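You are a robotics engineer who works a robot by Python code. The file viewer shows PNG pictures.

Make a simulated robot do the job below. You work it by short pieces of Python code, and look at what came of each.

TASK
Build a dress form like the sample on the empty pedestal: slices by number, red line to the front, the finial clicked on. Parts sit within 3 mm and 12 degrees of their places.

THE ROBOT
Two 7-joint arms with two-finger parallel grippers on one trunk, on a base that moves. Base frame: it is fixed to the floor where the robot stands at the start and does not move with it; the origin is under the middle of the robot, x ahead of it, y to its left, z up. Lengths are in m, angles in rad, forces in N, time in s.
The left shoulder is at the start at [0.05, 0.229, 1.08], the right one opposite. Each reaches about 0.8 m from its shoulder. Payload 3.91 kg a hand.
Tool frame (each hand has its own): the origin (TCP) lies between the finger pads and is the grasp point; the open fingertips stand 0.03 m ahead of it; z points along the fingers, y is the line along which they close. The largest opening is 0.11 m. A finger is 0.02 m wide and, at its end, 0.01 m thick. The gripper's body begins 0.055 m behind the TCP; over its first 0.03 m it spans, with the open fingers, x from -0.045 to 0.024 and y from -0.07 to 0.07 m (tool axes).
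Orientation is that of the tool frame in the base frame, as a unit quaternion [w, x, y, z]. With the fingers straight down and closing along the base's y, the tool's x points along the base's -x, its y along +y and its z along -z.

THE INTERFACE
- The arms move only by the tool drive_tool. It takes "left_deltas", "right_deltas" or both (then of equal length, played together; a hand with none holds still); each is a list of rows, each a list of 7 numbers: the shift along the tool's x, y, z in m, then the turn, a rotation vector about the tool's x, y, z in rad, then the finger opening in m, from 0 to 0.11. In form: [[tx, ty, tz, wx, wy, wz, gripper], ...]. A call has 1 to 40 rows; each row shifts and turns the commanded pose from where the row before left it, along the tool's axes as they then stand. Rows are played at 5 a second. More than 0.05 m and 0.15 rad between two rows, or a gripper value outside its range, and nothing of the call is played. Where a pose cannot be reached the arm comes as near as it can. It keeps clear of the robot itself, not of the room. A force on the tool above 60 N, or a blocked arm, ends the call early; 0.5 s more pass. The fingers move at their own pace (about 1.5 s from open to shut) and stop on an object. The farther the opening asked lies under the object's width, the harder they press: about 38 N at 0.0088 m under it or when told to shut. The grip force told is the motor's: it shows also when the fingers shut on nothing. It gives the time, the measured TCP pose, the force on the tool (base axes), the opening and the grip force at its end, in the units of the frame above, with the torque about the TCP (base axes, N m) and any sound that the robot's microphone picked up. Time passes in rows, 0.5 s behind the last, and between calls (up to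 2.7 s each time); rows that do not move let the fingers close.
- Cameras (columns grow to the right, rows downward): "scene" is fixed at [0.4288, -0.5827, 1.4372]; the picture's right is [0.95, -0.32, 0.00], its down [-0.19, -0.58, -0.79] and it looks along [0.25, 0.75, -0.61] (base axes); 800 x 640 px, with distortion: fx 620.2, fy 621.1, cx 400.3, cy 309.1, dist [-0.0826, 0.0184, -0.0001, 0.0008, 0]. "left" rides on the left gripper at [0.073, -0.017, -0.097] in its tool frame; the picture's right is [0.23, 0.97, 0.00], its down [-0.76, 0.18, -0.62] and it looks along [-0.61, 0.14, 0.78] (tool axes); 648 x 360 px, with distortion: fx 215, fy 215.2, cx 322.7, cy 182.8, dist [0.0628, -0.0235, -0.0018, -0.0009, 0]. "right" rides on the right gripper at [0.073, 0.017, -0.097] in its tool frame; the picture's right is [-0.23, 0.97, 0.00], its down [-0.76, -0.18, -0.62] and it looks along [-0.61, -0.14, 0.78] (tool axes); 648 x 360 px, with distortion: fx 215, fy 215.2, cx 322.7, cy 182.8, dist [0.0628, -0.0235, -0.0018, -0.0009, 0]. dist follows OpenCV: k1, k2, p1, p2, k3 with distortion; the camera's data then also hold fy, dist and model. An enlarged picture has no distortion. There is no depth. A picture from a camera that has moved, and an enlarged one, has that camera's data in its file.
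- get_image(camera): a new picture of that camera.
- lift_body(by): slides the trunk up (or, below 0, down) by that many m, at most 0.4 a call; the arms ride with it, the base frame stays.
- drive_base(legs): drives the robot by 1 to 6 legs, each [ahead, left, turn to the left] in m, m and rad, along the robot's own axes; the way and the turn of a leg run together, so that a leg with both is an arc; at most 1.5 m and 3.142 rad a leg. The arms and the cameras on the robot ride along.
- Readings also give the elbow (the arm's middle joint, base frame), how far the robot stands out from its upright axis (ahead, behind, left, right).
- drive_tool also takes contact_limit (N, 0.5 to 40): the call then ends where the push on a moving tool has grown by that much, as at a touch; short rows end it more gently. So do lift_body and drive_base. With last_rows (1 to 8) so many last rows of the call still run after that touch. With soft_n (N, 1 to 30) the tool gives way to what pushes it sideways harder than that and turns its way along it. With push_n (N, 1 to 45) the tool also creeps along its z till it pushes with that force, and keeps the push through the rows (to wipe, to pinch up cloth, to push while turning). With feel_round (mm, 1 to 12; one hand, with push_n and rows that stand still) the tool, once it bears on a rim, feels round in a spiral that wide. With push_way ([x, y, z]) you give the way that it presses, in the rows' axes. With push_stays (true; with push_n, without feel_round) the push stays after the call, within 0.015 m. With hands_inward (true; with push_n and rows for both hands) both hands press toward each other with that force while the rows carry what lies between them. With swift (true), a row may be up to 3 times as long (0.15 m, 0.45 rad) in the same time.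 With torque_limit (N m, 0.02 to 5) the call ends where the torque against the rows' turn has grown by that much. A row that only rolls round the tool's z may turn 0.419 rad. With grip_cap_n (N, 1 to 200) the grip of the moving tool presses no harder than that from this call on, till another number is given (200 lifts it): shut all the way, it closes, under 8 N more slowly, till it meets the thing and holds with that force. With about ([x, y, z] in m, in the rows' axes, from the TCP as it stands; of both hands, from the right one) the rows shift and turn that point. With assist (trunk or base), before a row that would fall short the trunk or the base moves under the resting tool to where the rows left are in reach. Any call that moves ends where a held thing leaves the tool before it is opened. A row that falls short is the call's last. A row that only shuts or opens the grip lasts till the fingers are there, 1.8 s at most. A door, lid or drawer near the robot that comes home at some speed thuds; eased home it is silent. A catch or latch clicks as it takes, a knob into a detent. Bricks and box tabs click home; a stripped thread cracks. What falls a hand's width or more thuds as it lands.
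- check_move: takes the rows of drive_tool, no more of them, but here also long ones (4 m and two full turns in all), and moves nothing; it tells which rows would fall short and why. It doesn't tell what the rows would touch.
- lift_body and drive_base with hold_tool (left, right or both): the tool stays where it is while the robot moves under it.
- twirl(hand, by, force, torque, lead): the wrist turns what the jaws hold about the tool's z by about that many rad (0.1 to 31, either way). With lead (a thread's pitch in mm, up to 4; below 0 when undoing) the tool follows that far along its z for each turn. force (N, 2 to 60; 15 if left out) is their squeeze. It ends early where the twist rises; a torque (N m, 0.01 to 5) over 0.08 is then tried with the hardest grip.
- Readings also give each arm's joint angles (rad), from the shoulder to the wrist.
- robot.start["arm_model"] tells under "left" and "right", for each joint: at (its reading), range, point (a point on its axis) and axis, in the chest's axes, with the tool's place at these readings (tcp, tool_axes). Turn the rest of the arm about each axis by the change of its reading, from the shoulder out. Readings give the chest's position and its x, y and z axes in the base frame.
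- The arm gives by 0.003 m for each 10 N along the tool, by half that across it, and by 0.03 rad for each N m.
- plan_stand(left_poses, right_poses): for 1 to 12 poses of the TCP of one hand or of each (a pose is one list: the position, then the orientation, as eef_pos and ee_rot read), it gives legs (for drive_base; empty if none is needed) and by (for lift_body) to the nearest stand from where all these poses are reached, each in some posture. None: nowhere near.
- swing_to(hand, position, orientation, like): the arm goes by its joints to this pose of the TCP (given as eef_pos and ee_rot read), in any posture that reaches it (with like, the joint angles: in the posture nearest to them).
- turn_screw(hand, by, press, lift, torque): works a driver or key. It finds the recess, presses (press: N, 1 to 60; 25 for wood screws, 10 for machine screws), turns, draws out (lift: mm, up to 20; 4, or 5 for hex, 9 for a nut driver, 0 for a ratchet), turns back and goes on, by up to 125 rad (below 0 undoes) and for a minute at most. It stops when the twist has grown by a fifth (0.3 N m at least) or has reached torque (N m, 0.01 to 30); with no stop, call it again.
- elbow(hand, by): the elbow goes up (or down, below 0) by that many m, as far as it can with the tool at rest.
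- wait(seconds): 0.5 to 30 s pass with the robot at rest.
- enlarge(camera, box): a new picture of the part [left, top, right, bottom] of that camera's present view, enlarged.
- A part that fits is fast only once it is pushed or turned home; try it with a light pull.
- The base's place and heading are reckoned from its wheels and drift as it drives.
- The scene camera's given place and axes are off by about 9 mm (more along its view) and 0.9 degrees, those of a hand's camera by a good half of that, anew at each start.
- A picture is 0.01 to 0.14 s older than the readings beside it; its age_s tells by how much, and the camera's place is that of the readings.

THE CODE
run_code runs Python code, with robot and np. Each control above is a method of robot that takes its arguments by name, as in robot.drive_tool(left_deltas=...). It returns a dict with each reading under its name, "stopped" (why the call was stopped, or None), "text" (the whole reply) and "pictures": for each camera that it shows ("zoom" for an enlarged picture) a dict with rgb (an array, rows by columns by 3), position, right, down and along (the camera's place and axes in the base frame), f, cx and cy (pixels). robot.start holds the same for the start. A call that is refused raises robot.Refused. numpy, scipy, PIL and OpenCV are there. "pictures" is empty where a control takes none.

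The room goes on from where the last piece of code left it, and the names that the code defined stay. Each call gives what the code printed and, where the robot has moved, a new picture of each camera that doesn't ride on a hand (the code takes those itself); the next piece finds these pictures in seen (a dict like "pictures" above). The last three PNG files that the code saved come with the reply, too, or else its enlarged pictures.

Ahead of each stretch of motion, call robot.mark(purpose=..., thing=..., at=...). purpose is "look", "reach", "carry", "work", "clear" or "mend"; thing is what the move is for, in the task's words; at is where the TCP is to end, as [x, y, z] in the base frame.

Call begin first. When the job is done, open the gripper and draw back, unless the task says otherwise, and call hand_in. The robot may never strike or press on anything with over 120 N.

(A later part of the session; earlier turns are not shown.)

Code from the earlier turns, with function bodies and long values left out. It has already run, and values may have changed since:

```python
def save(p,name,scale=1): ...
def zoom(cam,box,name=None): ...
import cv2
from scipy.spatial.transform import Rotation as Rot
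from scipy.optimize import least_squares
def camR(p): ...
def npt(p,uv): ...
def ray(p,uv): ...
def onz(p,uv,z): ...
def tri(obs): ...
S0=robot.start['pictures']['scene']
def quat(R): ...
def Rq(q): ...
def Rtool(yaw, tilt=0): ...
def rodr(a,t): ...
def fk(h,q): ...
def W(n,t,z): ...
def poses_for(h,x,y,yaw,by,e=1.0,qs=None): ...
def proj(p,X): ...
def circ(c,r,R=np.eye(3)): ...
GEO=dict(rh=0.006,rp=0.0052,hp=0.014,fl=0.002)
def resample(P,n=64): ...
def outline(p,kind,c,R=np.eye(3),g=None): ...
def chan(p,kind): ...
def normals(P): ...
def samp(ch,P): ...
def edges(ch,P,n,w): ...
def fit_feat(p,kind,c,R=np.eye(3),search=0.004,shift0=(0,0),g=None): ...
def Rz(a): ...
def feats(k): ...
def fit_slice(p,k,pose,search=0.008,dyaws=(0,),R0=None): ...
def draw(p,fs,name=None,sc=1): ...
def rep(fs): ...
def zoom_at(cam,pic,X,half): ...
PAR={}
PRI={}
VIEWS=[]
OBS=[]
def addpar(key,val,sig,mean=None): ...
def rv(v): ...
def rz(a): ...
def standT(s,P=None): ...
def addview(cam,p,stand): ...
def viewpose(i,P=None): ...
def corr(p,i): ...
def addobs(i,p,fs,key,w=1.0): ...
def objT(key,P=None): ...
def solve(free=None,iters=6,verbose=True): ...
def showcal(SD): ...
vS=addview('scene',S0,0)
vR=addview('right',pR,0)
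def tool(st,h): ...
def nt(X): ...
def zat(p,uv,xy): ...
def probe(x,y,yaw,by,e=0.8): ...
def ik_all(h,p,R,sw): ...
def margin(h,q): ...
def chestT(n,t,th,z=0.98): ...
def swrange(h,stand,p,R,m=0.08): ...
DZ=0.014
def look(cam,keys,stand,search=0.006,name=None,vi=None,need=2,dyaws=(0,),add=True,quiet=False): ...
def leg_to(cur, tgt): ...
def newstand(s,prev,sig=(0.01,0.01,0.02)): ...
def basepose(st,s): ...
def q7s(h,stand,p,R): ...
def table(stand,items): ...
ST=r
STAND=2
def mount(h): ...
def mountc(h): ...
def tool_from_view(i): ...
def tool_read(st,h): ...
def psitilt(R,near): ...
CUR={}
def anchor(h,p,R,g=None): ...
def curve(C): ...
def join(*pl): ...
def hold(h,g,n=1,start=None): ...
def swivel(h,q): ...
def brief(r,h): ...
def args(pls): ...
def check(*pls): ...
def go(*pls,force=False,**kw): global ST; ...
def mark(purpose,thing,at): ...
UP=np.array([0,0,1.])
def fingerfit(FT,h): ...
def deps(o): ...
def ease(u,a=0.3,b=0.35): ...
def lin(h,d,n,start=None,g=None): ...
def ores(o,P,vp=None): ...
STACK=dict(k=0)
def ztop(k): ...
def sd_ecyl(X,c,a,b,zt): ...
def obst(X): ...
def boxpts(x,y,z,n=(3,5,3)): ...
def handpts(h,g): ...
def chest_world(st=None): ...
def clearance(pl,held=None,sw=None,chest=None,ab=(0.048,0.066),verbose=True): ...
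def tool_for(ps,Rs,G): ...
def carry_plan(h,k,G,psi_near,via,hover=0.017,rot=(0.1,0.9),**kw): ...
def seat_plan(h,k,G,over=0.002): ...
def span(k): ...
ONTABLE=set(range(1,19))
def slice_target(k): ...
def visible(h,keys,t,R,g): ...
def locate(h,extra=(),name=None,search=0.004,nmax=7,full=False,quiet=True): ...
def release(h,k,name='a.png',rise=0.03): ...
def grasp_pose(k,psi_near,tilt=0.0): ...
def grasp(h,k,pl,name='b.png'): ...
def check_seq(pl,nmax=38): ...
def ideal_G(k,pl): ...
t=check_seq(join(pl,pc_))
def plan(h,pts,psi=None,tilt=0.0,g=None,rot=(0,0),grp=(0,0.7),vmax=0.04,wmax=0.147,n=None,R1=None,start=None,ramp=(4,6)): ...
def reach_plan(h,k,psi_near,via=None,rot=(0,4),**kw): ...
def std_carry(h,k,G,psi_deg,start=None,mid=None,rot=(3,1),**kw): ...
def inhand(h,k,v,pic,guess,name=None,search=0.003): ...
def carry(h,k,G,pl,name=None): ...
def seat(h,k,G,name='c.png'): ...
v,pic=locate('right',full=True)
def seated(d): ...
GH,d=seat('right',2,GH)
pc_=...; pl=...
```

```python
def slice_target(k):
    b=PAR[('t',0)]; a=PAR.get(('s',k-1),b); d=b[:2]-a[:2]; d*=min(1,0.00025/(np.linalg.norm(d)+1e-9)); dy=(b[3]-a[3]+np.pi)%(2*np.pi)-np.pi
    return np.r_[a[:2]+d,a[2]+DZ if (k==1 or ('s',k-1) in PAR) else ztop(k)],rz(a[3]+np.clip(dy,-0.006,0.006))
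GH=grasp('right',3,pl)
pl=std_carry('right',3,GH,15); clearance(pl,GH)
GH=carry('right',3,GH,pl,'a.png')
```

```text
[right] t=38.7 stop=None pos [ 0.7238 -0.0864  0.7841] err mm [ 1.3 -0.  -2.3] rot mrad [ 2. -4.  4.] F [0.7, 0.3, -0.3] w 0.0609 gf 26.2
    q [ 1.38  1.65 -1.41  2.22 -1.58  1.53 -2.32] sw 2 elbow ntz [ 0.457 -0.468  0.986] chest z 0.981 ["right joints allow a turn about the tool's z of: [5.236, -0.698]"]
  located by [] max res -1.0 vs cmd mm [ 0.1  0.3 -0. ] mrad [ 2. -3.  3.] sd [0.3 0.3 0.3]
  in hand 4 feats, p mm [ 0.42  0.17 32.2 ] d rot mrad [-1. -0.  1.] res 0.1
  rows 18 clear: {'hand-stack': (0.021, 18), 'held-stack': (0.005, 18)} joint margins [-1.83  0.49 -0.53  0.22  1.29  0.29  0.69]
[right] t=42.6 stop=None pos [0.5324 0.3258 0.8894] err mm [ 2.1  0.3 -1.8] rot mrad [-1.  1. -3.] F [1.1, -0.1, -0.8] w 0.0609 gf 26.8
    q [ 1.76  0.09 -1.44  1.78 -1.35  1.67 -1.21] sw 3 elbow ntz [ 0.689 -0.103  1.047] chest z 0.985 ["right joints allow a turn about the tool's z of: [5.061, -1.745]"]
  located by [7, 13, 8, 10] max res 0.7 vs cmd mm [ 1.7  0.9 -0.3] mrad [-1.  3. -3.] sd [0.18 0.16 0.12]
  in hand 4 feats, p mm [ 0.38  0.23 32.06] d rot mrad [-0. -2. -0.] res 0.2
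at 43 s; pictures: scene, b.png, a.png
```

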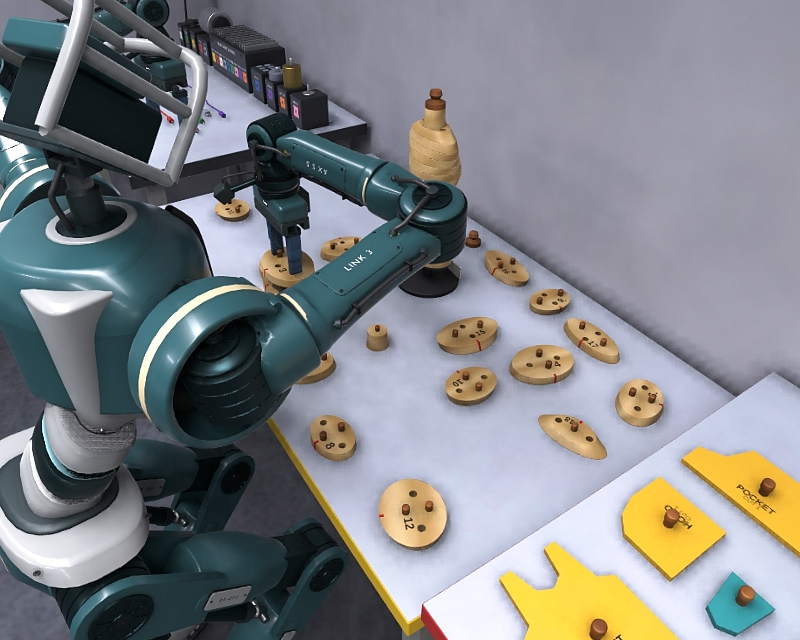

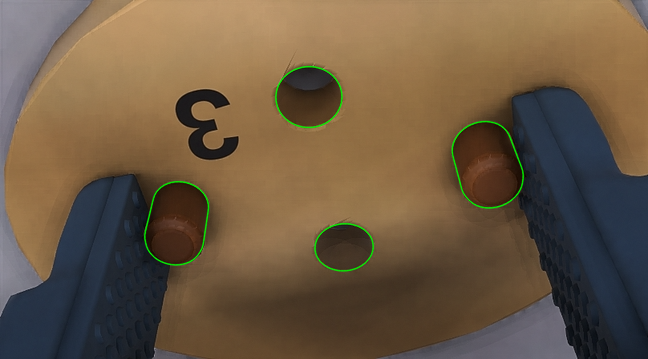

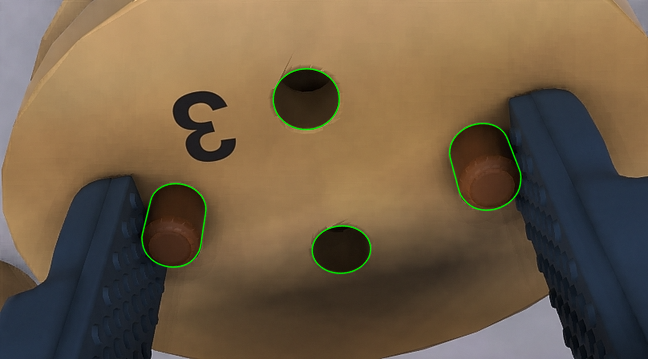

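```python
def addview(cam,p,stand):
    i=len(VIEWS); VIEWS.append(dict(cam=cam,pos=np.array(p['position']),R=Rot.from_matrix(camR(p)).as_matrix(),stand=stand))
    if cam!='scene': addpar(('view',i),np.zeros(6),[0.0012]*3+[0.0009]*3)
    return i
for k in list(PAR):
    if k[0]=='view': PRI[k]=(np.zeros(6),np.array([0.0012]*3+[0.0009]*3))
SD=solve(); showcal(SD); print(np.std([PAR[k] for k in PAR if k[0]=='view'],0)*1e3)
v,pic=locate('right',full=True); GH=inhand('right',3,v,pic,GH)
GH,d=seat('right',3,GH)
if seated(d):
    release('right',3)
    pl=reach_plan('right',4,2); clearance(pl)
    G_=ideal_G(4,pl); pc_=std_carry('right',4,G_,-75,start=pl['end']); clearance(pc_,G_); print(check_seq(join(pl,pc_)))
```

```text
rms 0.26 max 2.5 n 755
('cam', 'scene') [  7.28   3.45 -14.12   0.06  -2.88  18.58] +- [0.69 1.08 0.88 1.16 0.81 0.77]
('cam', 'left') [ 7.95 -2.85 -4.81  2.36  2.79 14.27] +- [1.16 1.2  1.1  0.26 0.27 0.48]
('cam', 'right') [-2.54  0.09 -5.64 -5.04 -2.06 -1.71] +- [0.6  0.83 0.96 0.17 0.17 0.28]
('stand', 0) [ 0. -0. -0.] +- [0.01 0.01 0.01]
('stand', 1) [-5.01  4.53 17.23] +- [0.84 0.8  1.37]
('stand', 2) [-5.77  3.63 17.7 ] +- [0.42 0.43 0.85]
[0.4225 0.5405 0.6038 0.4781 0.5258 0.6608]
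  located by [7, 13, 8, 10] max res 0.6 vs cmd mm [ 0.2  0.3 -0.1] mrad [-0. -0. -0.] sd [0.31 0.27 0.24]
  in hand 4 feats, p mm [ 0.79  0.05 31.69] d rot mrad [-0. -1.  0.] res 0.2
  trim mm [ -1.46  -1.03 -16.96] mrad [0.3 0.6 3.5]
[right] t=45.7 stop=stopped in row 11 (right hand): the force on the tool changed by as much as was asked; the commanded pose now lies on the row's line, as far along as the tool got pos [0.5301 0.3258 0.8739] err mm [-0.6  0.1  2. ] rot mrad [ 2. -2.  7.] F [0.4, 0.1, 0.0] w 0.0609 gf 26.8
    q [ 1.74  0.09 -1.47  1.8  -1.39  1.64 -1.2 ] sw 3 elbow ntz [ 0.688 -0.103  1.037] chest z 0.984 ["right joints allow a turn about the tool's z of: [5.061, -1.745]", "stopped in row 11 (right hand): the force on the tool changed by as much as was asked; the commanded pose now lies on the row's line, as far along as the tool got"]
  located by [7, 13, 10] max res 0.5 vs cmd mm [-0.4 -0.6  2. ] mrad [ 1. -2.  5.] sd [0.24 0.2  0.07]
  in hand 4 feats, p mm [ 0.78  0.05 31.7 ] d rot mrad [0. 0. 0.] res 0.1
  slice vs place mm [-0.38 -0.54 -0.04]
[right] t=47.2 stop=None pos [0.5307 0.3249 0.9057] err mm [ 0.5 -0.2  1.8] rot mrad [ 1. -0.  2.] F [-0.4, 0.3, 0.1] w 0.0759 gf 0.1
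    q [ 1.78  0.09 -1.42  1.78 -1.33  1.69 -1.21] sw 3 elbow ntz [ 0.685 -0.104  1.051] chest z 0.985 ["right joints allow a turn about the tool's z of: [5.061, -1.745]"]
  located by [('s', 3), 7, 13, 8, 10] max res 0.6 vs cmd mm [-0.9  0.3  0.7] mrad [1. 1. 0.] sd [0.3  0.26 0.23]
  slice 3 on stack: mm [-0.59 -0.75 -0.17] deg 0.1
  rows 18 clear: {'hand-stack': (0.021, 1)} joint margins [1.12 0.49 0.88 0.66 1.32 0.31 0.78]
  rows 18 clear: {'hand-stack': (0.023, 18), 'held-stack': (0.005, 18)} joint margins [1.08 0.49 0.88 0.69 1.32 0.28 0.78]
every row is in reach
at 47 s; pictures: scene, c.png, a.png
```

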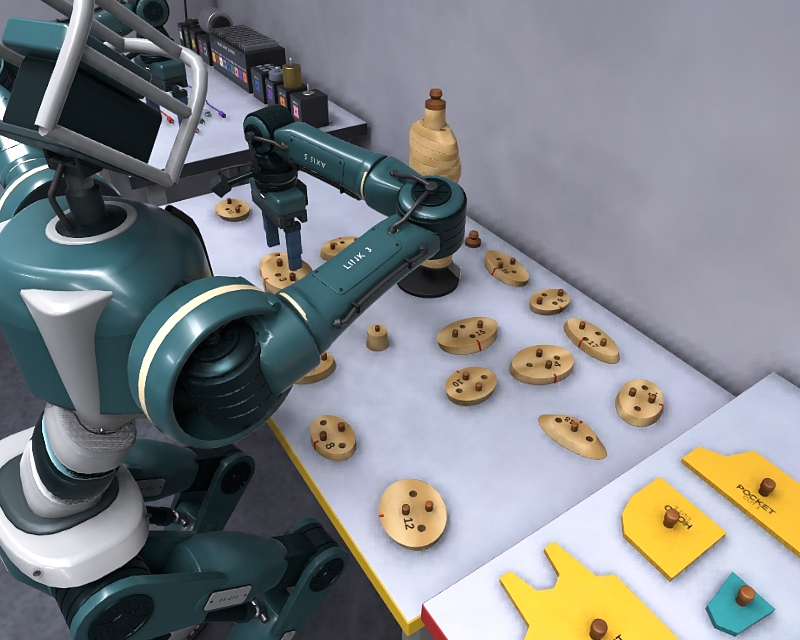

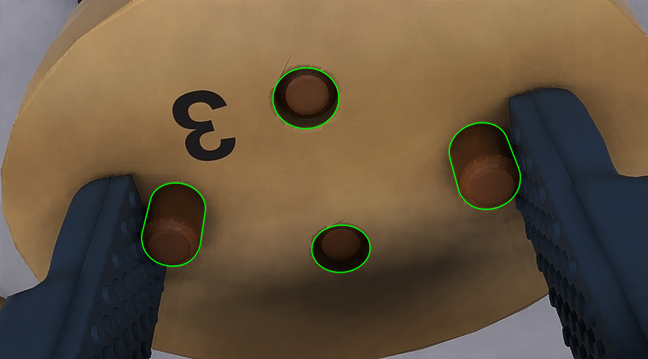

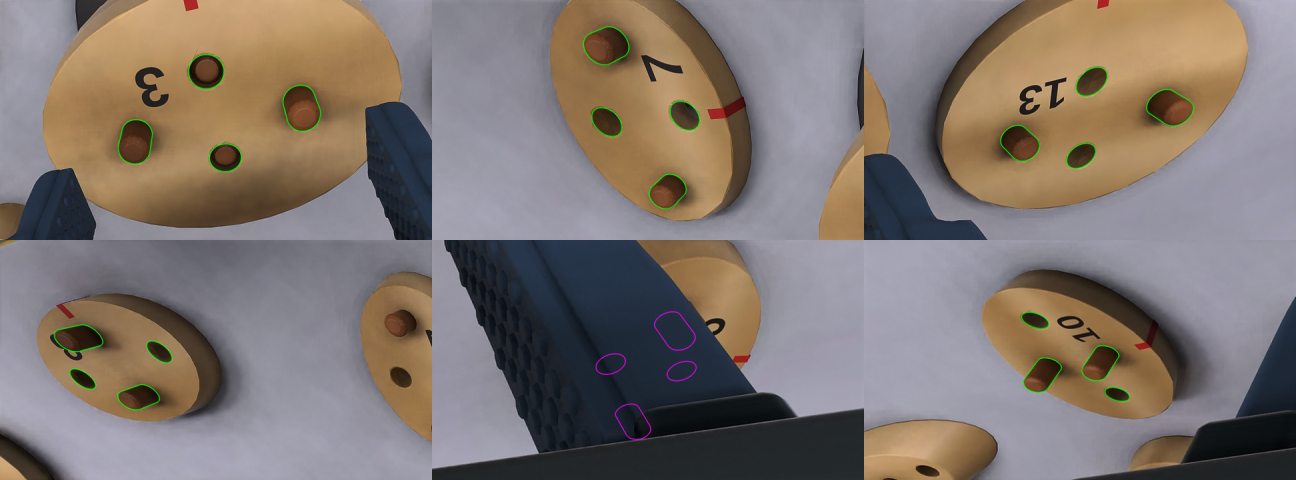

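```python
for k in list(PAR):
    if k[0]=='view': PRI[k]=(np.zeros(6),np.array([0.0008]*3+[0.0007]*3))
def addview(cam,p,stand):
    i=len(VIEWS); VIEWS.append(dict(cam=cam,pos=np.array(p['position']),R=Rot.from_matrix(camR(p)).as_matrix(),stand=stand))
    if cam!='scene': addpar(('view',i),np.zeros(6),[0.0008]*3+[0.0007]*3)
    return i
def slice_target(k):
    b=PAR[('t',0)]; a=PAR.get(('s',k-1),b); d=b[:2]-a[:2]; d*=min(1,0.00045/(np.linalg.norm(d)+1e-9)); dy=(b[3]-a[3]+np.pi)%(2*np.pi)-np.pi
    return np.r_[a[:2]+d,a[2]+DZ if (k==1 or ('s',k-1) in PAR) else ztop(k)],rz(a[3]+np.clip(dy,-0.006,0.006))
GH=grasp('right',4,pl)
pl=std_carry('right',4,GH,-75); clearance(pl,GH)
GH=carry('right',4,GH,pl,'a.png')
```

```text
[right] t=51.8 stop=None pos [0.9016 0.075  0.786 ] err mm [ 1.3 -1.6 -0.5] rot mrad [-6. -0. -8.] F [0.6, -1.1, 0.2] w 0.0392 gf 28.1
    q [ 1.52  0.87 -1.52  1.34 -1.61  1.58 -2.22] sw -1 elbow ntz [ 0.651 -0.332  0.978] chest z 0.983 ["right joints allow a turn about the tool's z of: [5.236, -0.698]"]
  located by [18] max res 1.6 vs cmd mm [ 0.7 -1.  -0.4] mrad [-5.  1. -7.] sd [0.36 0.18 0.39]
  in hand 4 feats, p mm [ 0.53  0.01 31.64] d rot mrad [-2. -6.  1.] res 0.3
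  rows 18 clear: {'hand-stack': (0.02, 18), 'held-stack': (0.005, 18)} joint margins [1.16 0.49 1.   0.7  1.26 0.22 0.78]
[right] t=55.8 stop=None pos [0.529  0.3224 0.9033] err mm [-1.3 -2.4 -1.6] rot mrad [-0. -4.  4.] F [-0.6, -0.7, -0.2] w 0.0392 gf 27.7
    q [ 1.87  0.11 -1.5   1.79 -1.26  1.6   0.35] sw 10 elbow ntz [ 0.682 -0.109  1.077] chest z 0.984 ["right joints allow a turn about the tool's z of: [3.491, -3.316]"]
  located by [15] max res 0.3 vs cmd mm [-2.1 -2.8  0.2] mrad [ 3. -3.  5.] sd [0.53 0.44 0.57]
  in hand 4 feats, p mm [ 0.44  0.03 31.63] d rot mrad [ 2. -1. -0.] res 0.7
at 56 s; pictures: scene, b.png, a.png
```

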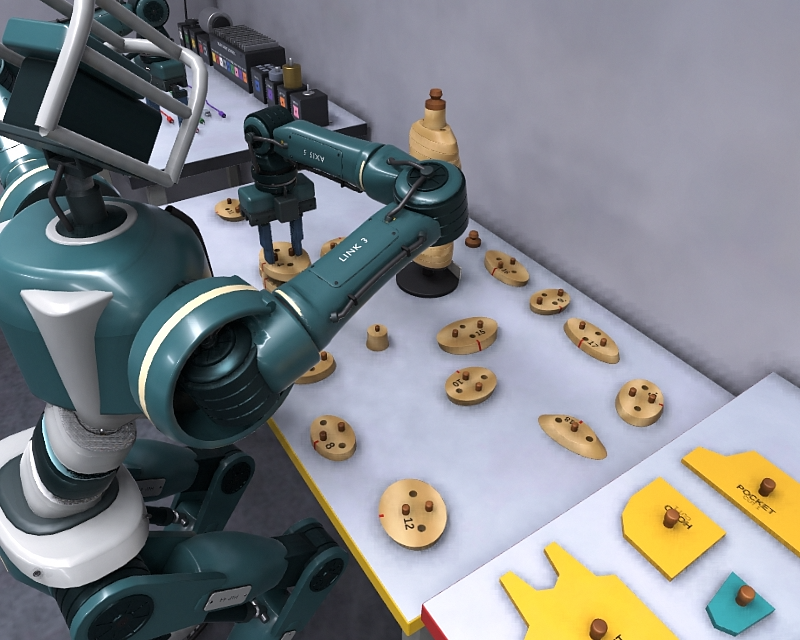

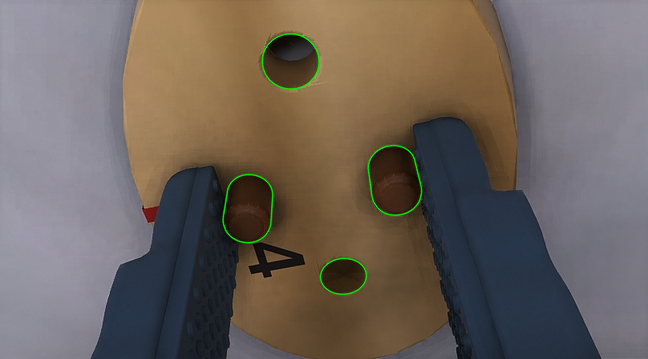

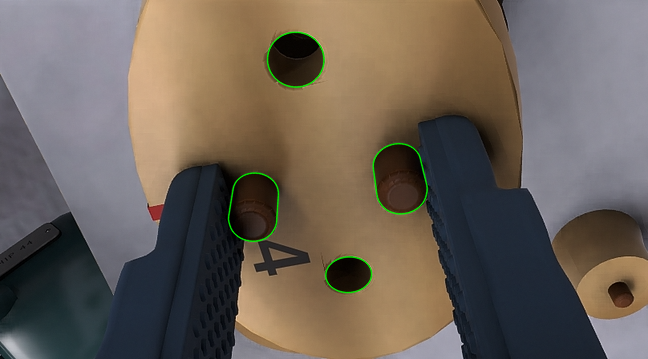

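```python
def strong(f): return f['good'] and f['inl']>=0.85 and f['score']>=0.42 and -0.00045<f['grow']<0.0002
def look(cam,keys,stand,search=0.006,name=None,vi=None,need=2,dyaws=(0,),add=True,quiet=True):
    pic=robot.get_image(camera=cam)['pictures'][cam]
    if vi is None: vi=vS if cam=='scene' else addview(cam,pic,stand)
    pc=corr(pic,vi); tiles=[]; got={}
    for key in keys:
        k=key[1]; Ro,t=objT(key); depth=(t-pc['position'])@pc['along']
        if depth<0.03: continue
        half=66 if cam=='scene' else float(np.clip(215*0.05/depth*1.8*np.linalg.norm(t-pc['position'])/depth*0.75,54,160))
        p=zoom_at(cam,pc,t,half)
        if p is None: continue
        p=corr(p,vi); fs=fit_slice(p,k,PAR[key],search,dyaws,R0=Ro)
        for f in fs: f['good']=strong(f)
        if sum(f['good'] for f in fs)<min(need,len(fs)):
            for f in fs: f['good']=False
        elif add: addobs(vi,p,fs,key)
        got[key]=(p,fs); g=[f for f in fs if f['good']]
        if not quiet: print(' ',cam,key,rep(fs),np.round(np.mean([f['shift']/f['pxm'] for f in g],0)*1e3,1) if g else '')
        im=draw(p,fs); tiles.append(cv2.resize(im if cam!='scene' else im[170:450,148:652],(432,240),interpolation=cv2.INTER_AREA))
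    if name and tiles:
        while len(tiles)%3: tiles.append(np.zeros_like(tiles[0]))
        save(np.vstack([np.hstack(tiles[i:i+3]) for i in range(0,len(tiles),3)]),name)
    return vi,pic,got
def locate(h,extra=(),name=None,search=0.004,nmax=9,full=False,quiet=True,scene=(),need=2):
    t,R=tool_read(ST,h); keys=list(extra)+visible(h,[('t',k) for k in ONTABLE],t,R,0)[:nmax]
    v,pic,got=look(h,keys,STAND,name=name,need=need,search=search,quiet=quiet)
    used=[(k[1] if k[0]=='t' else k[0],sum(f['good'] for f in fs)) for k,(p,fs) in got.items() if any(f['good'] for f in fs)]
    for key in extra:
        if key[0]=='s':
            solve(free=[('view',v)]+list(extra),verbose=False)
            _,_,g=look('scene',[key],STAND,search=0.002,need=1); used+=[('scene',sum(f['good'] for f in fs)) for p,fs in g.values()]
    SD=solve(verbose=False) if full else solve(free=[('view',v)]+list(extra),verbose=False)
    rs=[ores(o,PAR) for o in OBS if o['v']==v]; t,R=tool_from_view(v)
    print('  located by',used,'max res %.1f'%(np.abs(np.concatenate(rs)).max() if rs else -1),'vs cmd mm',np.round((t-CUR[h]['p'])*1e3,1),'mrad',np.round(Rot.from_matrix(R@CUR[h]['R'].T).as_rotvec()*1e3,0),'sd',np.round(SD[('view',v)][3:]*1e3,2))
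    anchor(h,t,R); return v,pic
def refine_held(h,k,v,G,name=None,others=()):
    """the held slice as a thing in the room, seen by its hand's camera, the scene camera and maybe the other hand's"""
    t,R=tool_from_view(v); Rw=R@G[1]; yaw=np.arctan2(Rw[1,0],Rw[0,0]); tl=Rot.from_matrix(Rw@rz(yaw).T).as_rotvec()
    key=('x',k,v); addpar(key,np.r_[t+R@G[0],yaw,tl[:2]],[0.005,0.005,0.005,0.05,0.006,0.006])
    look(h,[key],STAND,vi=v,search=0.002)
    _,_,g=look('scene',[key],STAND,search=0.003,need=1,name=name); ns=sum(f['good'] for p,fs in g.values() for f in fs); no=0
    free=[('view',v),key]
    for o,vo in others:
        _,_,g=look(o,[key],STAND,vi=vo,search=0.003,need=1); no+=sum(f['good'] for p,fs in g.values() for f in fs); free.append(('view',vo))
    SD=solve(free=free,verbose=False); t2,R2=tool_from_view(v); Ro,to=objT(key); anchor(h,t2,R2)
    rs=np.concatenate([ores(o,PAR) for o in OBS if o['key']==key])
    print('  held: scene feats',ns,'other',no,'moved by mm',np.round((to-t-R@G[0])*1e3,2),'sd',np.round(SD[key][:3]*1e3,2),'max res %.1f'%np.abs(rs).max())
    return R2.T@(to-t2),R2.T@Ro
def carry(h,k,G,pl,name=None):
    mark('carry','slice %d'%k,pl['end']['p']-UP*0.017); r=go(pl)
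    if r['stopped']: raise RuntimeError(r['stopped'])
    v,pic=locate(h); G=inhand(h,k,v,pic,G,name); return refine_held(h,k,v,G)
v,pic=locate('right',name='a.png'); GH=inhand('right',4,v,pic,GH); GH=refine_held('right',4,v,GH,'b.png')
```

```text
located by [(15, np.int64(4))] max res 0.4 vs cmd mm [-0.  0.  0.] mrad [ 0. -0. -0.] sd [0.49 0.32 0.54]
  in hand 4 feats, p mm [ 0.43  0.03 31.62] d rot mrad [-0.  0.  0.] res 0.5
  held: scene feats 3 other 0 moved by mm [-0.3   0.41  0.55] sd [0.14 0.23 0.18] max res 1.0
at 56 s; pictures: a.png, b.png
```

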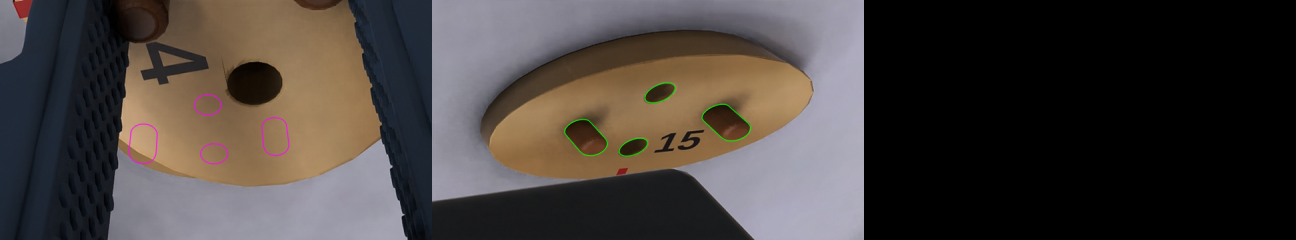

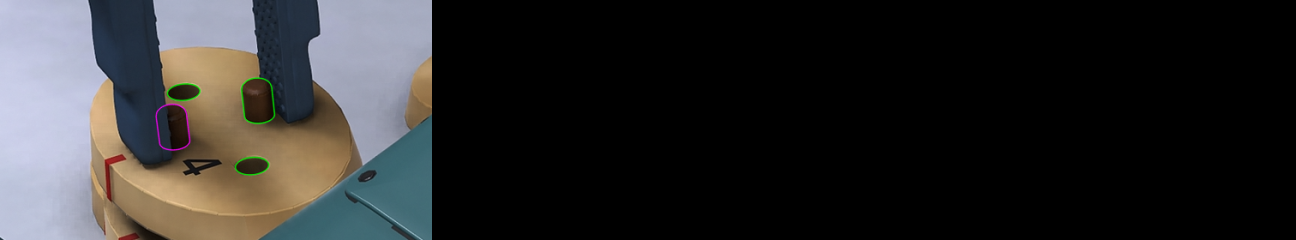

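```python
def seat(h,k,G,name='c.png'):
    r=go(seat_plan(h,k,G),contact_limit=5)
    v,pic=locate(h); G=inhand(h,k,v,pic,G,name); G=refine_held(h,k,v,G); c=CUR[h]; d=(c['p']+c['R']@G[0]-slice_target(k)[0])*1e3; print('  slice vs place mm',np.round(d,2))
    return G,d
GH,d=seat('right',4,GH)
if seated(d):
    release('right',4)
    locate('left',name='b.png')
    for ps in [42,-138,-318]:
        pl=reach_plan('right',6,ps); print(ps); clearance(pl); print(check_seq(pl))
    pl5=reach_plan('left',5,-86); clearance(pl5); G_=ideal_G(5,pl5); pc_=std_carry('left',5,G_,15,start=pl5['end']); clearance(pc_,G_); print(check_seq(join(pl5,pc_)))
```

```text
trim mm [  2.29   2.53 -17.81] mrad [-4.9  0.3 -4.6]
[right] t=58.4 stop=None pos [0.5317 0.3243 0.8862] err mm [ 1.6 -0.4  0.6] rot mrad [ 0. -1. -2.] F [0.6, 0.2, 3.0] w 0.0392 gf 28.4
    q [ 1.84  0.11 -1.53  1.8  -1.29  1.57  0.36] sw 10 elbow ntz [ 0.683 -0.11   1.07 ] chest z 0.984 ["right joints allow a turn about the tool's z of: [3.491, -3.316]"]
  located by [] max res -1.0 vs cmd mm [ 1.5 -0.3  1.8] mrad [ 1. -1. -4.] sd [0.7 0.7 0.7]
  in hand 4 feats, p mm [ 0.51  0.05 31.48] d rot mrad [ 1. -5. -1.] res 0.8
  held: scene feats 3 other 0 moved by mm [-0.75  0.28  0.29] sd [0.16 0.6  0.4 ] max res 1.0
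  slice vs place mm [0.83 0.   0.09]
[right] t=60.1 stop=None pos [0.5322 0.325  0.9152] err mm [ 1.3  0.3 -2.5] rot mrad [2. 1. 1.] F [-0.5, 0.1, -0.1] w 0.0537 gf 0.0
    q [ 1.88  0.1  -1.48  1.76 -1.24  1.62  0.34] sw 9 elbow ntz [ 0.678 -0.107  1.081] chest z 0.984 ["right joints allow a turn about the tool's z of: [3.491, -3.316]"]
  located by [('s', np.int64(4)), (7, np.int64(2)), (15, np.int64(4)), ('scene', np.int64(4))] max res 0.5 vs cmd mm [-0.2  0.5 -1.8] mrad [2. 1. 0.] sd [0.27 0.32 0.31]
  slice 4 on stack: mm [ 1.21 -0.28 -0.04] deg -0.1
  located by [(11, np.int64(4)), (13, np.int64(4)), (5, np.int64(2))] max res 0.5 vs cmd mm [ 0.2 -0.6  0.5] mrad [ 0. -1.  0.] sd [0.27 0.28 0.24]
42
  rows 22 clear: {'hand-stack': (0.018, 1), 'hand-rtable': (0.034, 22)} joint margins [ 0.92  0.5   0.64  0.64  1.44  0.38 -0.12]
right hand would fall short: row 16, 17, 18 (row 16: joint 7 at its end (1 is at the shoulder); short by 0.018 m and 0.07 rad; another posture of the arm reaches the last pose; with assist the robot looks for a place from which the rows are in reach)
-138
  rows 22 clear: {'hand-sample': (0.032, 7), 'hand-stack': (0.018, 1), 'hand-wall': (0.027, 20), 'hand-rtable': (0.025, 22)} joint margins [0.92 0.5  0.64 0.64 1.44 0.38 2.63]
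every row is in reach
-318
  rows 36 clear: {'hand-stack': (0.018, 2), 'hand-rtable': (0.034, 36)} joint margins [0.92 0.5  0.64 0.64 1.44 0.38 0.23]
every row is in reach
  rows 21 clear: {} joint margins [-0.14  0.9  -0.27  0.89  0.78  0.22  1.8 ]
  rows 19 clear: {'hand-stack': (0.024, 19), 'held-stack': (0.005, 19)} joint margins [0.94 0.9  0.77 0.46 0.85 0.36 1.67]
left hand would fall short: row 12, 13, 14, 15, 16, 17, 18, 19, 20, 21, 22, 23, 24, 25, 26, 27, 28, 29, 30, 31, 32, 33, 34, 35, 36, 37, 38 (row 12: joint 1, 2 at its end (1 is at the shoulder); short by 0.017 m and 0.07 rad; no clear posture reaches the last pose from here; it does with the base 0.1 m ahead and 0.0 to the left; it does with the tool turned by [0.122, -0.506, 0.0] rad about the base axes; with assist the robot looks for a place from which the rows are in reach)
at 60 s; pictures: scene, c.png, a.png, b.png
```

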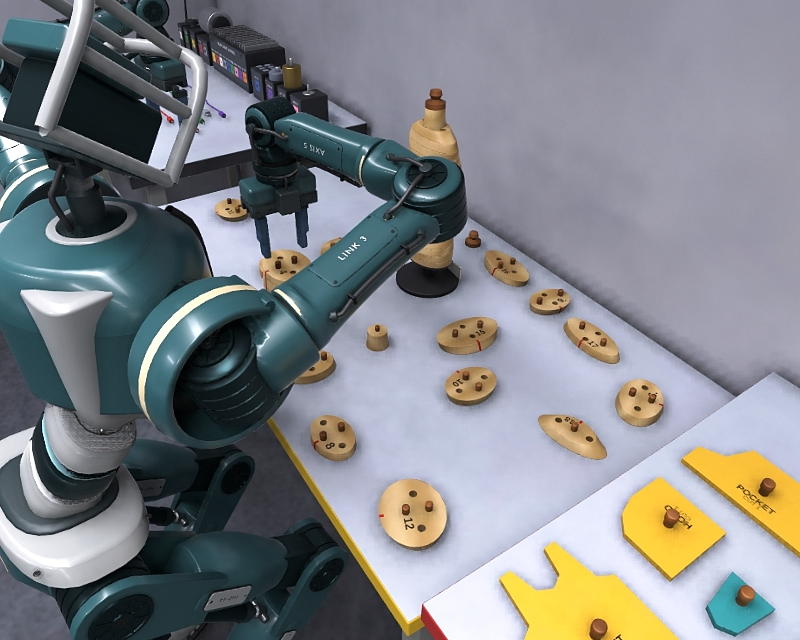

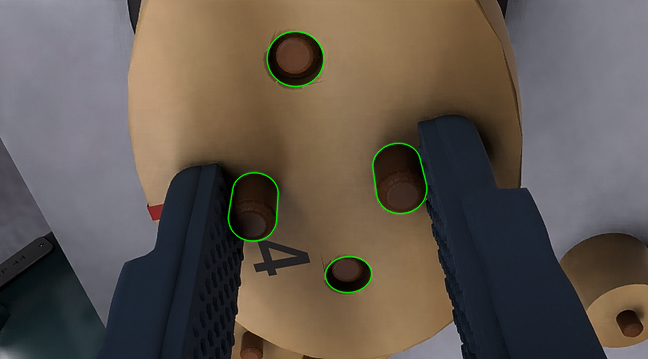

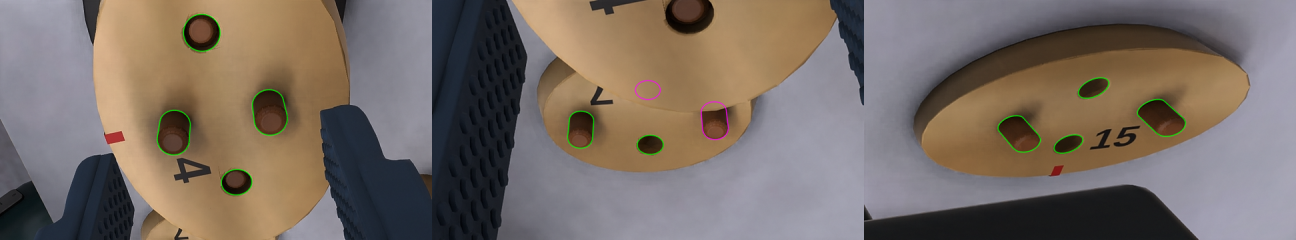

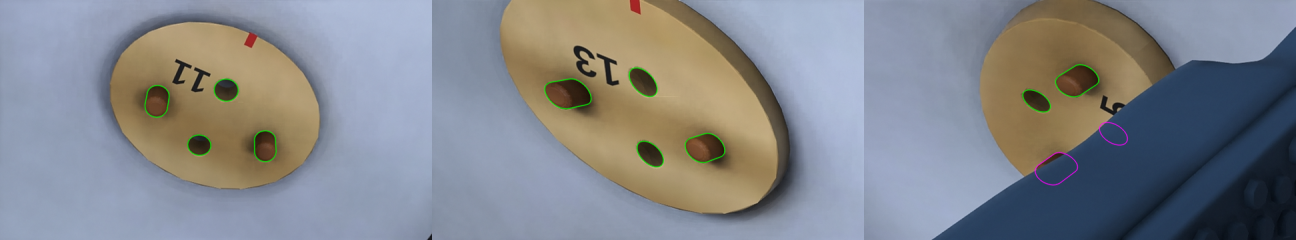

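```python
def overlay(p,t,R,boxes,name,sc=1):
    im=np.ascontiguousarray((255*(p['rgb']/255.)**0.7).astype(np.uint8))
    for (x,y,z),col in boxes:
        C=np.array([[a,b,c] for a in x for b in y for c in z]); uv=proj(p,C@R.T+t)
        for i in range(8):
            for j in (1,2,4):
                if i&j==0: cv2.line(im,tuple((uv[i]*16).astype(int)),tuple((uv[i|j]*16).astype(int)),col,1,cv2.LINE_AA,4)
    save(im,name,sc)
BX=[(((-0.047,0.026),(-0.072,0.072),(-0.09,-0.055)),(255,255,0)),(((-0.07,0.035),(-0.04,0.04),(-0.17,-0.08)),(0,255,0)),(((0.062,0.112),(-0.01,0.05),(-0.14,-0.085)),(255,0,0))]
cS=corr(S0,vS); c=CUR['right']
p=corr(zoom_at('scene',cS,c['p']+UP*0.09,110),vS); overlay(p,c['p'],c['R'],BX,'a.png')
t,R=tool_from_view(vR); q=dict(cS); q['rgb']=cv2.resize(S0['rgb'],None,fx=4,fy=4,interpolation=cv2.INTER_CUBIC)[400:1500,300:1300]; q.update(f=cS['f']*4,fy=cS['fy']*4,cx=cS['cx']*4+1.5-300,cy=cS['cy']*4+1.5-400)
overlay(q,t,R,BX,'b.png',0.8)
# swing of the left arm
Rc,cc=chest_world(); p5,psi5=grasp_pose(5,np.radians(-86)); hv=p5+UP*0.06
q1=ik_all('left',Rc.T@(hv-cc),Rc.T@Rtool(psi5),np.radians(8))[0]; q0=np.array(ST['left_joint angles']); print(q0,q1)
for u in np.linspace(0,1,9):
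    p,R,J,_=fk('left',q0+(q1-q0)*u); print(np.round(nt(Rc@p+cc)[0],3),np.round(Rc@R[:,2],2),np.round(nt(Rc@J[3]+cc)[0],3))
```

```text
[-0.044  2.056  0.312  1.623  2.079 -1.777  0.194] [ 1.763   0.5134 -1.7151  1.3103  1.7449 -1.567  -1.199 ]
[0.538 0.58  1.014] [-0.  0. -1.] [0.247 0.552 1.133]
[0.516 0.619 0.964] [ 0.12 -0.12 -0.99] [0.219 0.571 1.076]
[0.523 0.626 0.903] [ 0.21 -0.26 -0.94] [0.22  0.584 1.016]
[0.558 0.603 0.847] [ 0.25 -0.38 -0.89] [0.249 0.59  0.964]
[0.611 0.554 0.81 ] [ 0.23 -0.46 -0.86] [0.3   0.587 0.93 ]
[0.668 0.491 0.795] [ 0.16 -0.49 -0.86] [0.363 0.575 0.92 ]
[0.718 0.425 0.799] [ 0.08 -0.43 -0.9 ] [0.428 0.553 0.937]
[0.756 0.37  0.817] [ 0.01 -0.26 -0.96] [0.483 0.52  0.977]
[0.786 0.335 0.846] [ 0. -0. -1.] [0.521 0.476 1.034]
at 60 s; pictures: a.png, b.png
```

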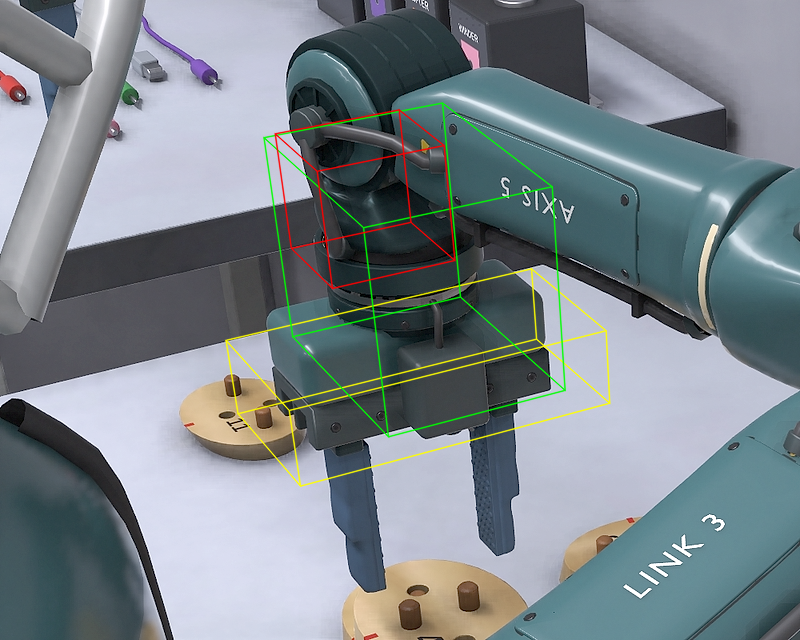

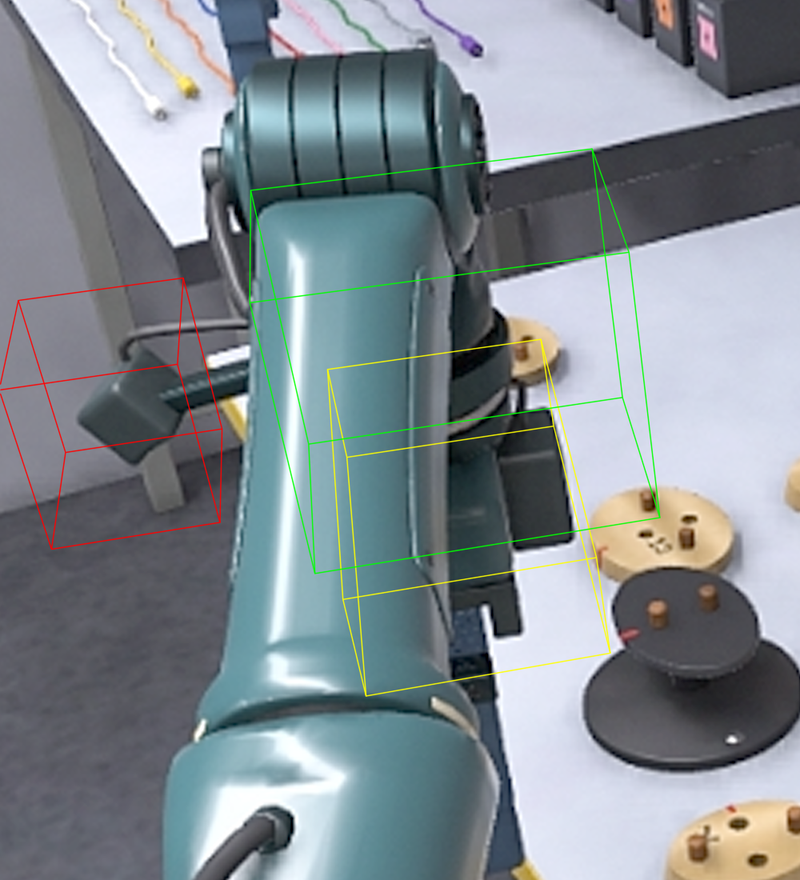

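```python
def handpts(h,g):
    s=1 if h=='right' else -1
    wr=np.vstack([circ([0,0,z],0.04)[::6] for z in (-0.12,-0.16,-0.2,-0.23)])
    return np.vstack([boxpts((-0.026,0.026),(-max(0.06,g/2+0.018),max(0.06,g/2+0.018)),(-0.105,-0.055)),boxpts((-0.046,0),(-0.02,0.02),(-0.11,-0.068),(2,3,2)),wr,boxpts((0.06,0.104),(0.02*s-0.02,0.02*s+0.02),(-0.13,-0.088),(3,3,3)),
       boxpts((-0.011,0.011),(g/2,g/2+0.016),(-0.055,0.03),(2,2,4)),boxpts((-0.011,0.011),(-g/2-0.016,-g/2),(-0.055,0.03),(2,2,4))])
def hover_plan(h,k,psi_near,up=0.035,via=None,**kw):
    p,psi=grasp_pose(k,np.radians(psi_near)); c=(kw.get('start') or CUR[h])['p']; e=p+UP*up
    pts=via(e) if via else [np.r_[c[:2]*0.6+p[:2]*0.4,c[2]+0.012],np.r_[p[:2],max(c[2]-0.02,e[2]+0.05)]]
    return plan(h,list(pts)+[e],psi=psi,g=span(k)+0.018,**kw)
def down_plan(h,k,**kw):
    c=kw.get('start') or CUR[h]; p,psi=grasp_pose(k,c['psi'])
    return plan(h,[p+UP*min(0.05,(c['p'][2]-p[2])*0.6),p],psi=psi,g=span(k)+0.018,**kw)
pl=hover_plan('right',6,-138,via=lambda e:[W(0.68,0.0,0.93),W(0.88,-0.26,0.9),e+UP*0.04]); clearance(pl)
pd=down_plan('right',6,start=pl['end']); G_=ideal_G(6,pd); STACK['k']=5
pc_=std_carry('right',6,G_,105,start=pd['end']); clearance(pc_,G_); STACK['k']=4
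t=check_seq(join(pl,pd,pc_)); print(t)
if t=='every row is in reach':
    mark('reach','slice 6',pl['end']['p']); go(pl); locate('right',name='a.png',full=True)
    hv=p5+UP*0.115; q1=ik_all('left',Rc.T@(hv-cc),Rc.T@Rtool(psi5),np.radians(8))[0]; print(q1,margin('left',q1))
    for u in np.linspace(0,1,9):
        p,R,J,_=fk('left',q0+(q1-q0)*u); print(np.round(nt(Rc@p+cc)[0],3),np.round(Rc@R[:,2],2),np.round(nt(Rc@J[3]+cc)[0],3))
```

```text
rows 21 clear: {'hand-stack': (0.019, 1), 'hand-wall': (0.038, 21)} joint margins [0.82 0.5  0.56 0.54 1.46 0.39 2.57]
  rows 36 clear: {'hand-stack': (0.023, 36), 'hand-wall': (0.038, 0), 'held-stack': (0.005, 36)} joint margins [0.85 0.49 0.62 0.65 1.44 0.32 0.18]
every row is in reach
[right] t=64.6 stop=None pos [ 1.0058 -0.0448  0.8203] err mm [ 0.8  0.8 -1.2] rot mrad [-4. -1.  0.] F [-0.2, 0.1, 0.6] w 0.0583 gf 0.1
    q [ 1.64  0.78 -1.62  0.66 -1.55  1.61 -0.38] sw 1 elbow ntz [ 0.665 -0.311  0.998] chest z 0.985 ["right joints allow a turn about the tool's z of: [3.316, -2.618]"]
  located by [(6, np.int64(4)), (18, np.int64(2)), (10, np.int64(2))] max res 0.5 vs cmd mm [1.2 0.9 0.7] mrad [-4. -2.  1.] sd [0.37 0.38 0.36]
[ 1.8573  0.4915 -1.6985  1.2585  1.8079 -1.657  -1.2224] [1.1098 0.8929 0.8671 1.2236 1.0545 0.3501 1.7796]
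[0.538 0.58  1.014] [-0.  0. -1.] [0.247 0.552 1.133]
[0.515 0.619 0.968] [ 0.13 -0.13 -0.98] [0.218 0.571 1.075]
[0.522 0.625 0.911] [ 0.23 -0.27 -0.94] [0.22  0.584 1.015]
[0.559 0.602 0.861] [ 0.27 -0.4  -0.88] [0.252 0.59  0.963]
[0.614 0.554 0.83 ] [ 0.25 -0.49 -0.84] [0.305 0.587 0.932]
[0.673 0.491 0.824] [ 0.17 -0.52 -0.84] [0.371 0.575 0.928]
[0.722 0.426 0.837] [ 0.08 -0.45 -0.89] [0.435 0.551 0.951]
[0.759 0.371 0.863] [ 0.02 -0.27 -0.96] [0.488 0.516 0.998]
[0.786 0.335 0.901] [ 0. -0. -1.] [0.519 0.469 1.061]
at 65 s; pictures: scene, a.png
```

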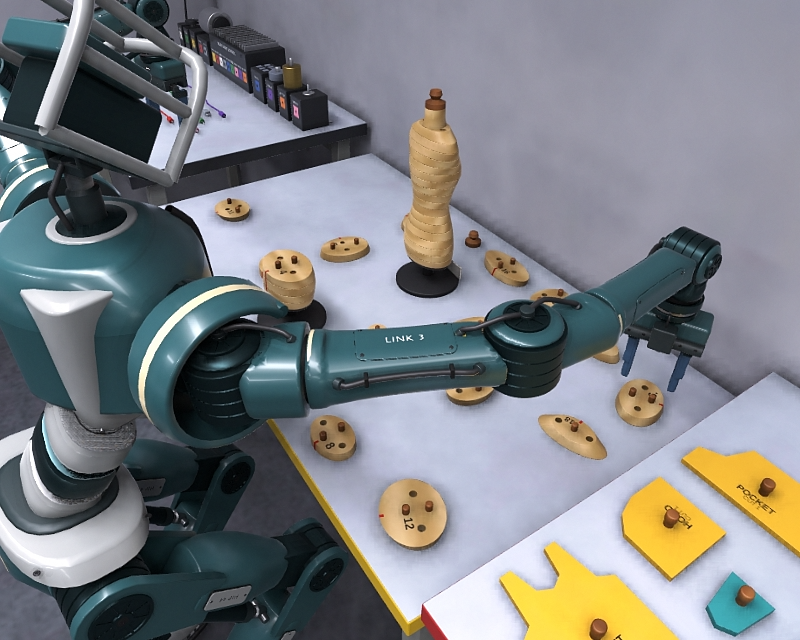

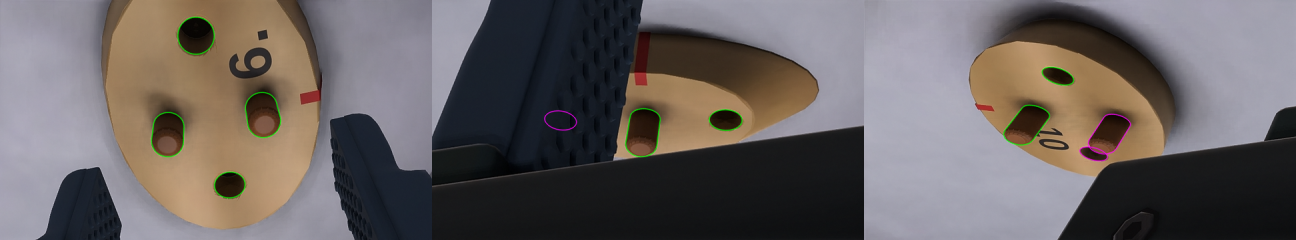

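```python
def swing(h,p,psi,tilt,like):
    global ST
    Rs,ts=standT(STAND); R=Rtool(psi,tilt)
    r=robot.swing_to(hand=h,position=[float(x) for x in Rs.T@(p-ts)],orientation=[float(x) for x in quat(Rs.T@R)],like=[float(x) for x in like]); ST=r
    CUR[h].update(p=np.array(p),R=R,psi=psi,tilt=tilt); brief(r,h); return r
mark('reach','slice 5',p5)
try:
    swing('left',hv,psi5,0.0,q1)
    locate('left',name='a.png',full=True)
except robot.Refused as e: print('refused',e)
```

```text
[left] t=69.4 stop=None pos [0.676  0.523  0.9016] err mm [-0.7  0.8  0.2] rot mrad [ 0. -6. -2.] F [0.0, 0.4, 0.3] w 0.11 gf 0.1
    q [ 1.88  0.49 -1.74  1.27  1.84 -1.63 -1.23] sw 10 elbow ntz [0.519 0.47  1.064] chest z 0.984 []
  located by [(5, np.int64(4)), (13, np.int64(3)), (14, np.int64(4))] max res 0.6 vs cmd mm [-1.2 -0.1  0.3] mrad [ 1. -2. -1.] sd [0.32 0.29 0.36]
at 69 s; pictures: scene, a.png
```

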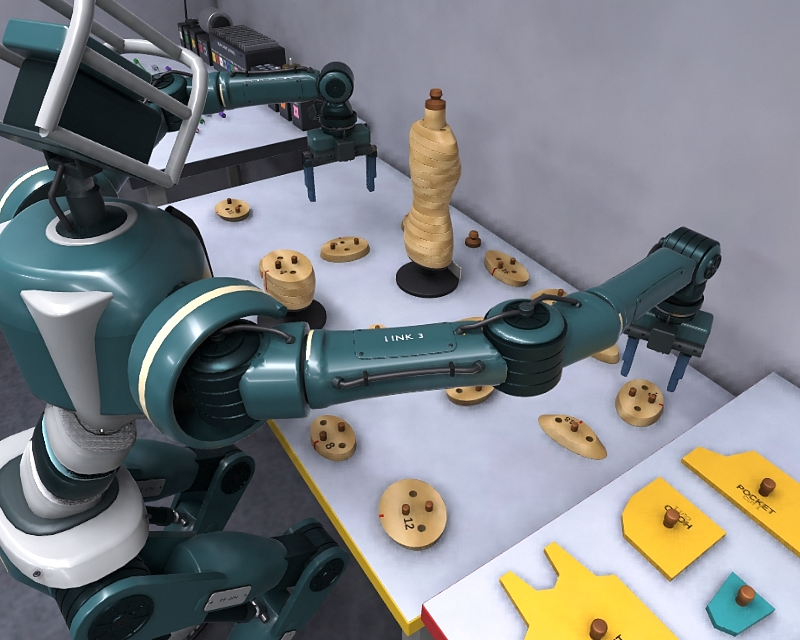

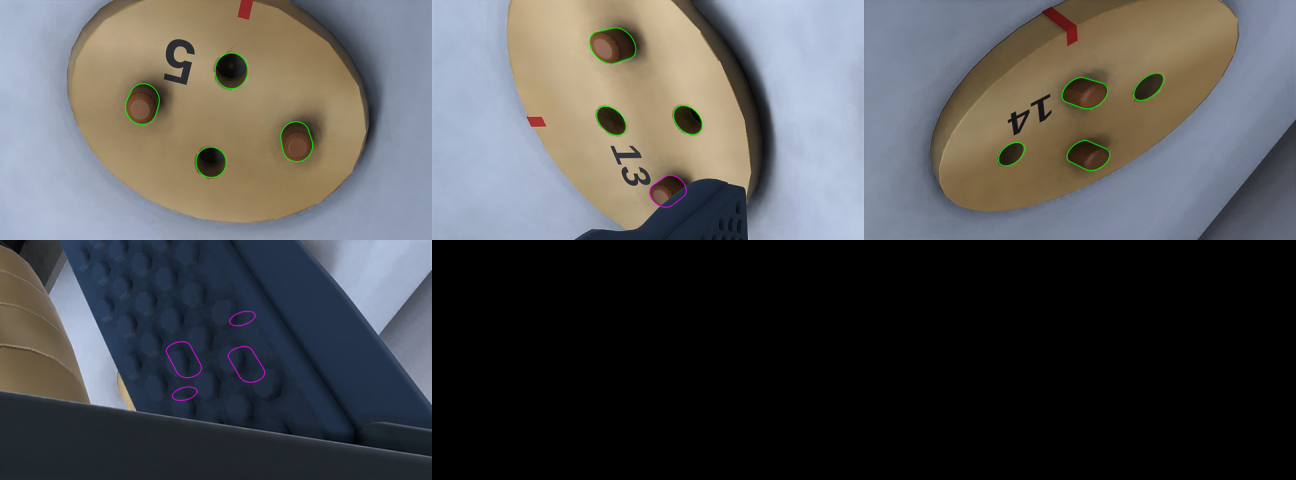

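```python
pl=down_plan('left',5); clearance(pl); G_=ideal_G(5,pl); pc_=std_carry('left',5,G_,15,start=pl['end']); clearance(pc_,G_); t=check_seq(join(pl,pc_)); print(t)
if t=='every row is in reach':
    GL=grasp('left',5,pl)
    pl=std_carry('left',5,GL,15); clearance(pl,GL)
    GL=carry('left',5,GL,pl,'a.png')
```

```text
rows 8 clear: {} joint margins [1.08 0.9  0.79 1.18 1.02 0.38 1.78]
  rows 19 clear: {'hand-stack': (0.024, 19), 'held-stack': (0.005, 19)} joint margins [0.96 0.9  0.79 0.46 0.86 0.35 1.66]
every row is in reach
[left] t=72.2 stop=None pos [0.6771 0.5223 0.7861] err mm [ 0.3  0.  -0.3] rot mrad [ 0.  0. -4.] F [0.1, 0.4, 0.1] w 0.0609 gf 26.5
    q [ 1.69  0.51 -1.8   1.32  1.71 -1.43 -1.19] sw 11 elbow ntz [0.524 0.473 1.014] chest z 0.987 ["left joints allow a turn about the tool's z of: [1.745, -4.189]"]
  located by [(13, np.int64(4))] max res 1.2 vs cmd mm [0.4 0.6 0.5] mrad [ 2. -0. -2.] sd [0.23 0.16 0.21]
  in hand 4 feats, p mm [-0.59 -0.03 32.6 ] d rot mrad [ 5. -5.  2.] res 0.5
  rows 19 clear: {'hand-stack': (0.021, 19), 'held-stack': (0.005, 19)} joint margins [0.95 0.9  0.77 0.47 0.86 0.36 1.67]
[left] t=76.3 stop=None pos [0.5313 0.3247 0.9192] err mm [ 1.  -0.7 -0.6] rot mrad [ 1.  2. -2.] F [-0.2, 0.8, -0.5] w 0.0609 gf 26.6
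    q [ 2.22  0.46 -1.82  2.04  2.13 -1.4   1.23] sw 26 elbow ntz [0.482 0.45  1.153] chest z 0.984 ["left joints allow a turn about the tool's z of: [4.363, -2.269]"]
  located by [(13, np.int64(4)), (10, np.int64(4)), (11, np.int64(4))] max res 0.8 vs cmd mm [ 1.2 -0.4 -0.1] mrad [-1.  3. -1.] sd [0.16 0.22 0.05]
  in hand 4 feats, p mm [-0.57 -0.02 32.47] d rot mrad [-4.  2. -1.] res 0.4
  held: scene feats 2 other 0 moved by mm [-0.08 -0.04  0.34] sd [0.12 0.13 0.18] max res 1.0
at 76 s; pictures: scene, b.png, a.png
```

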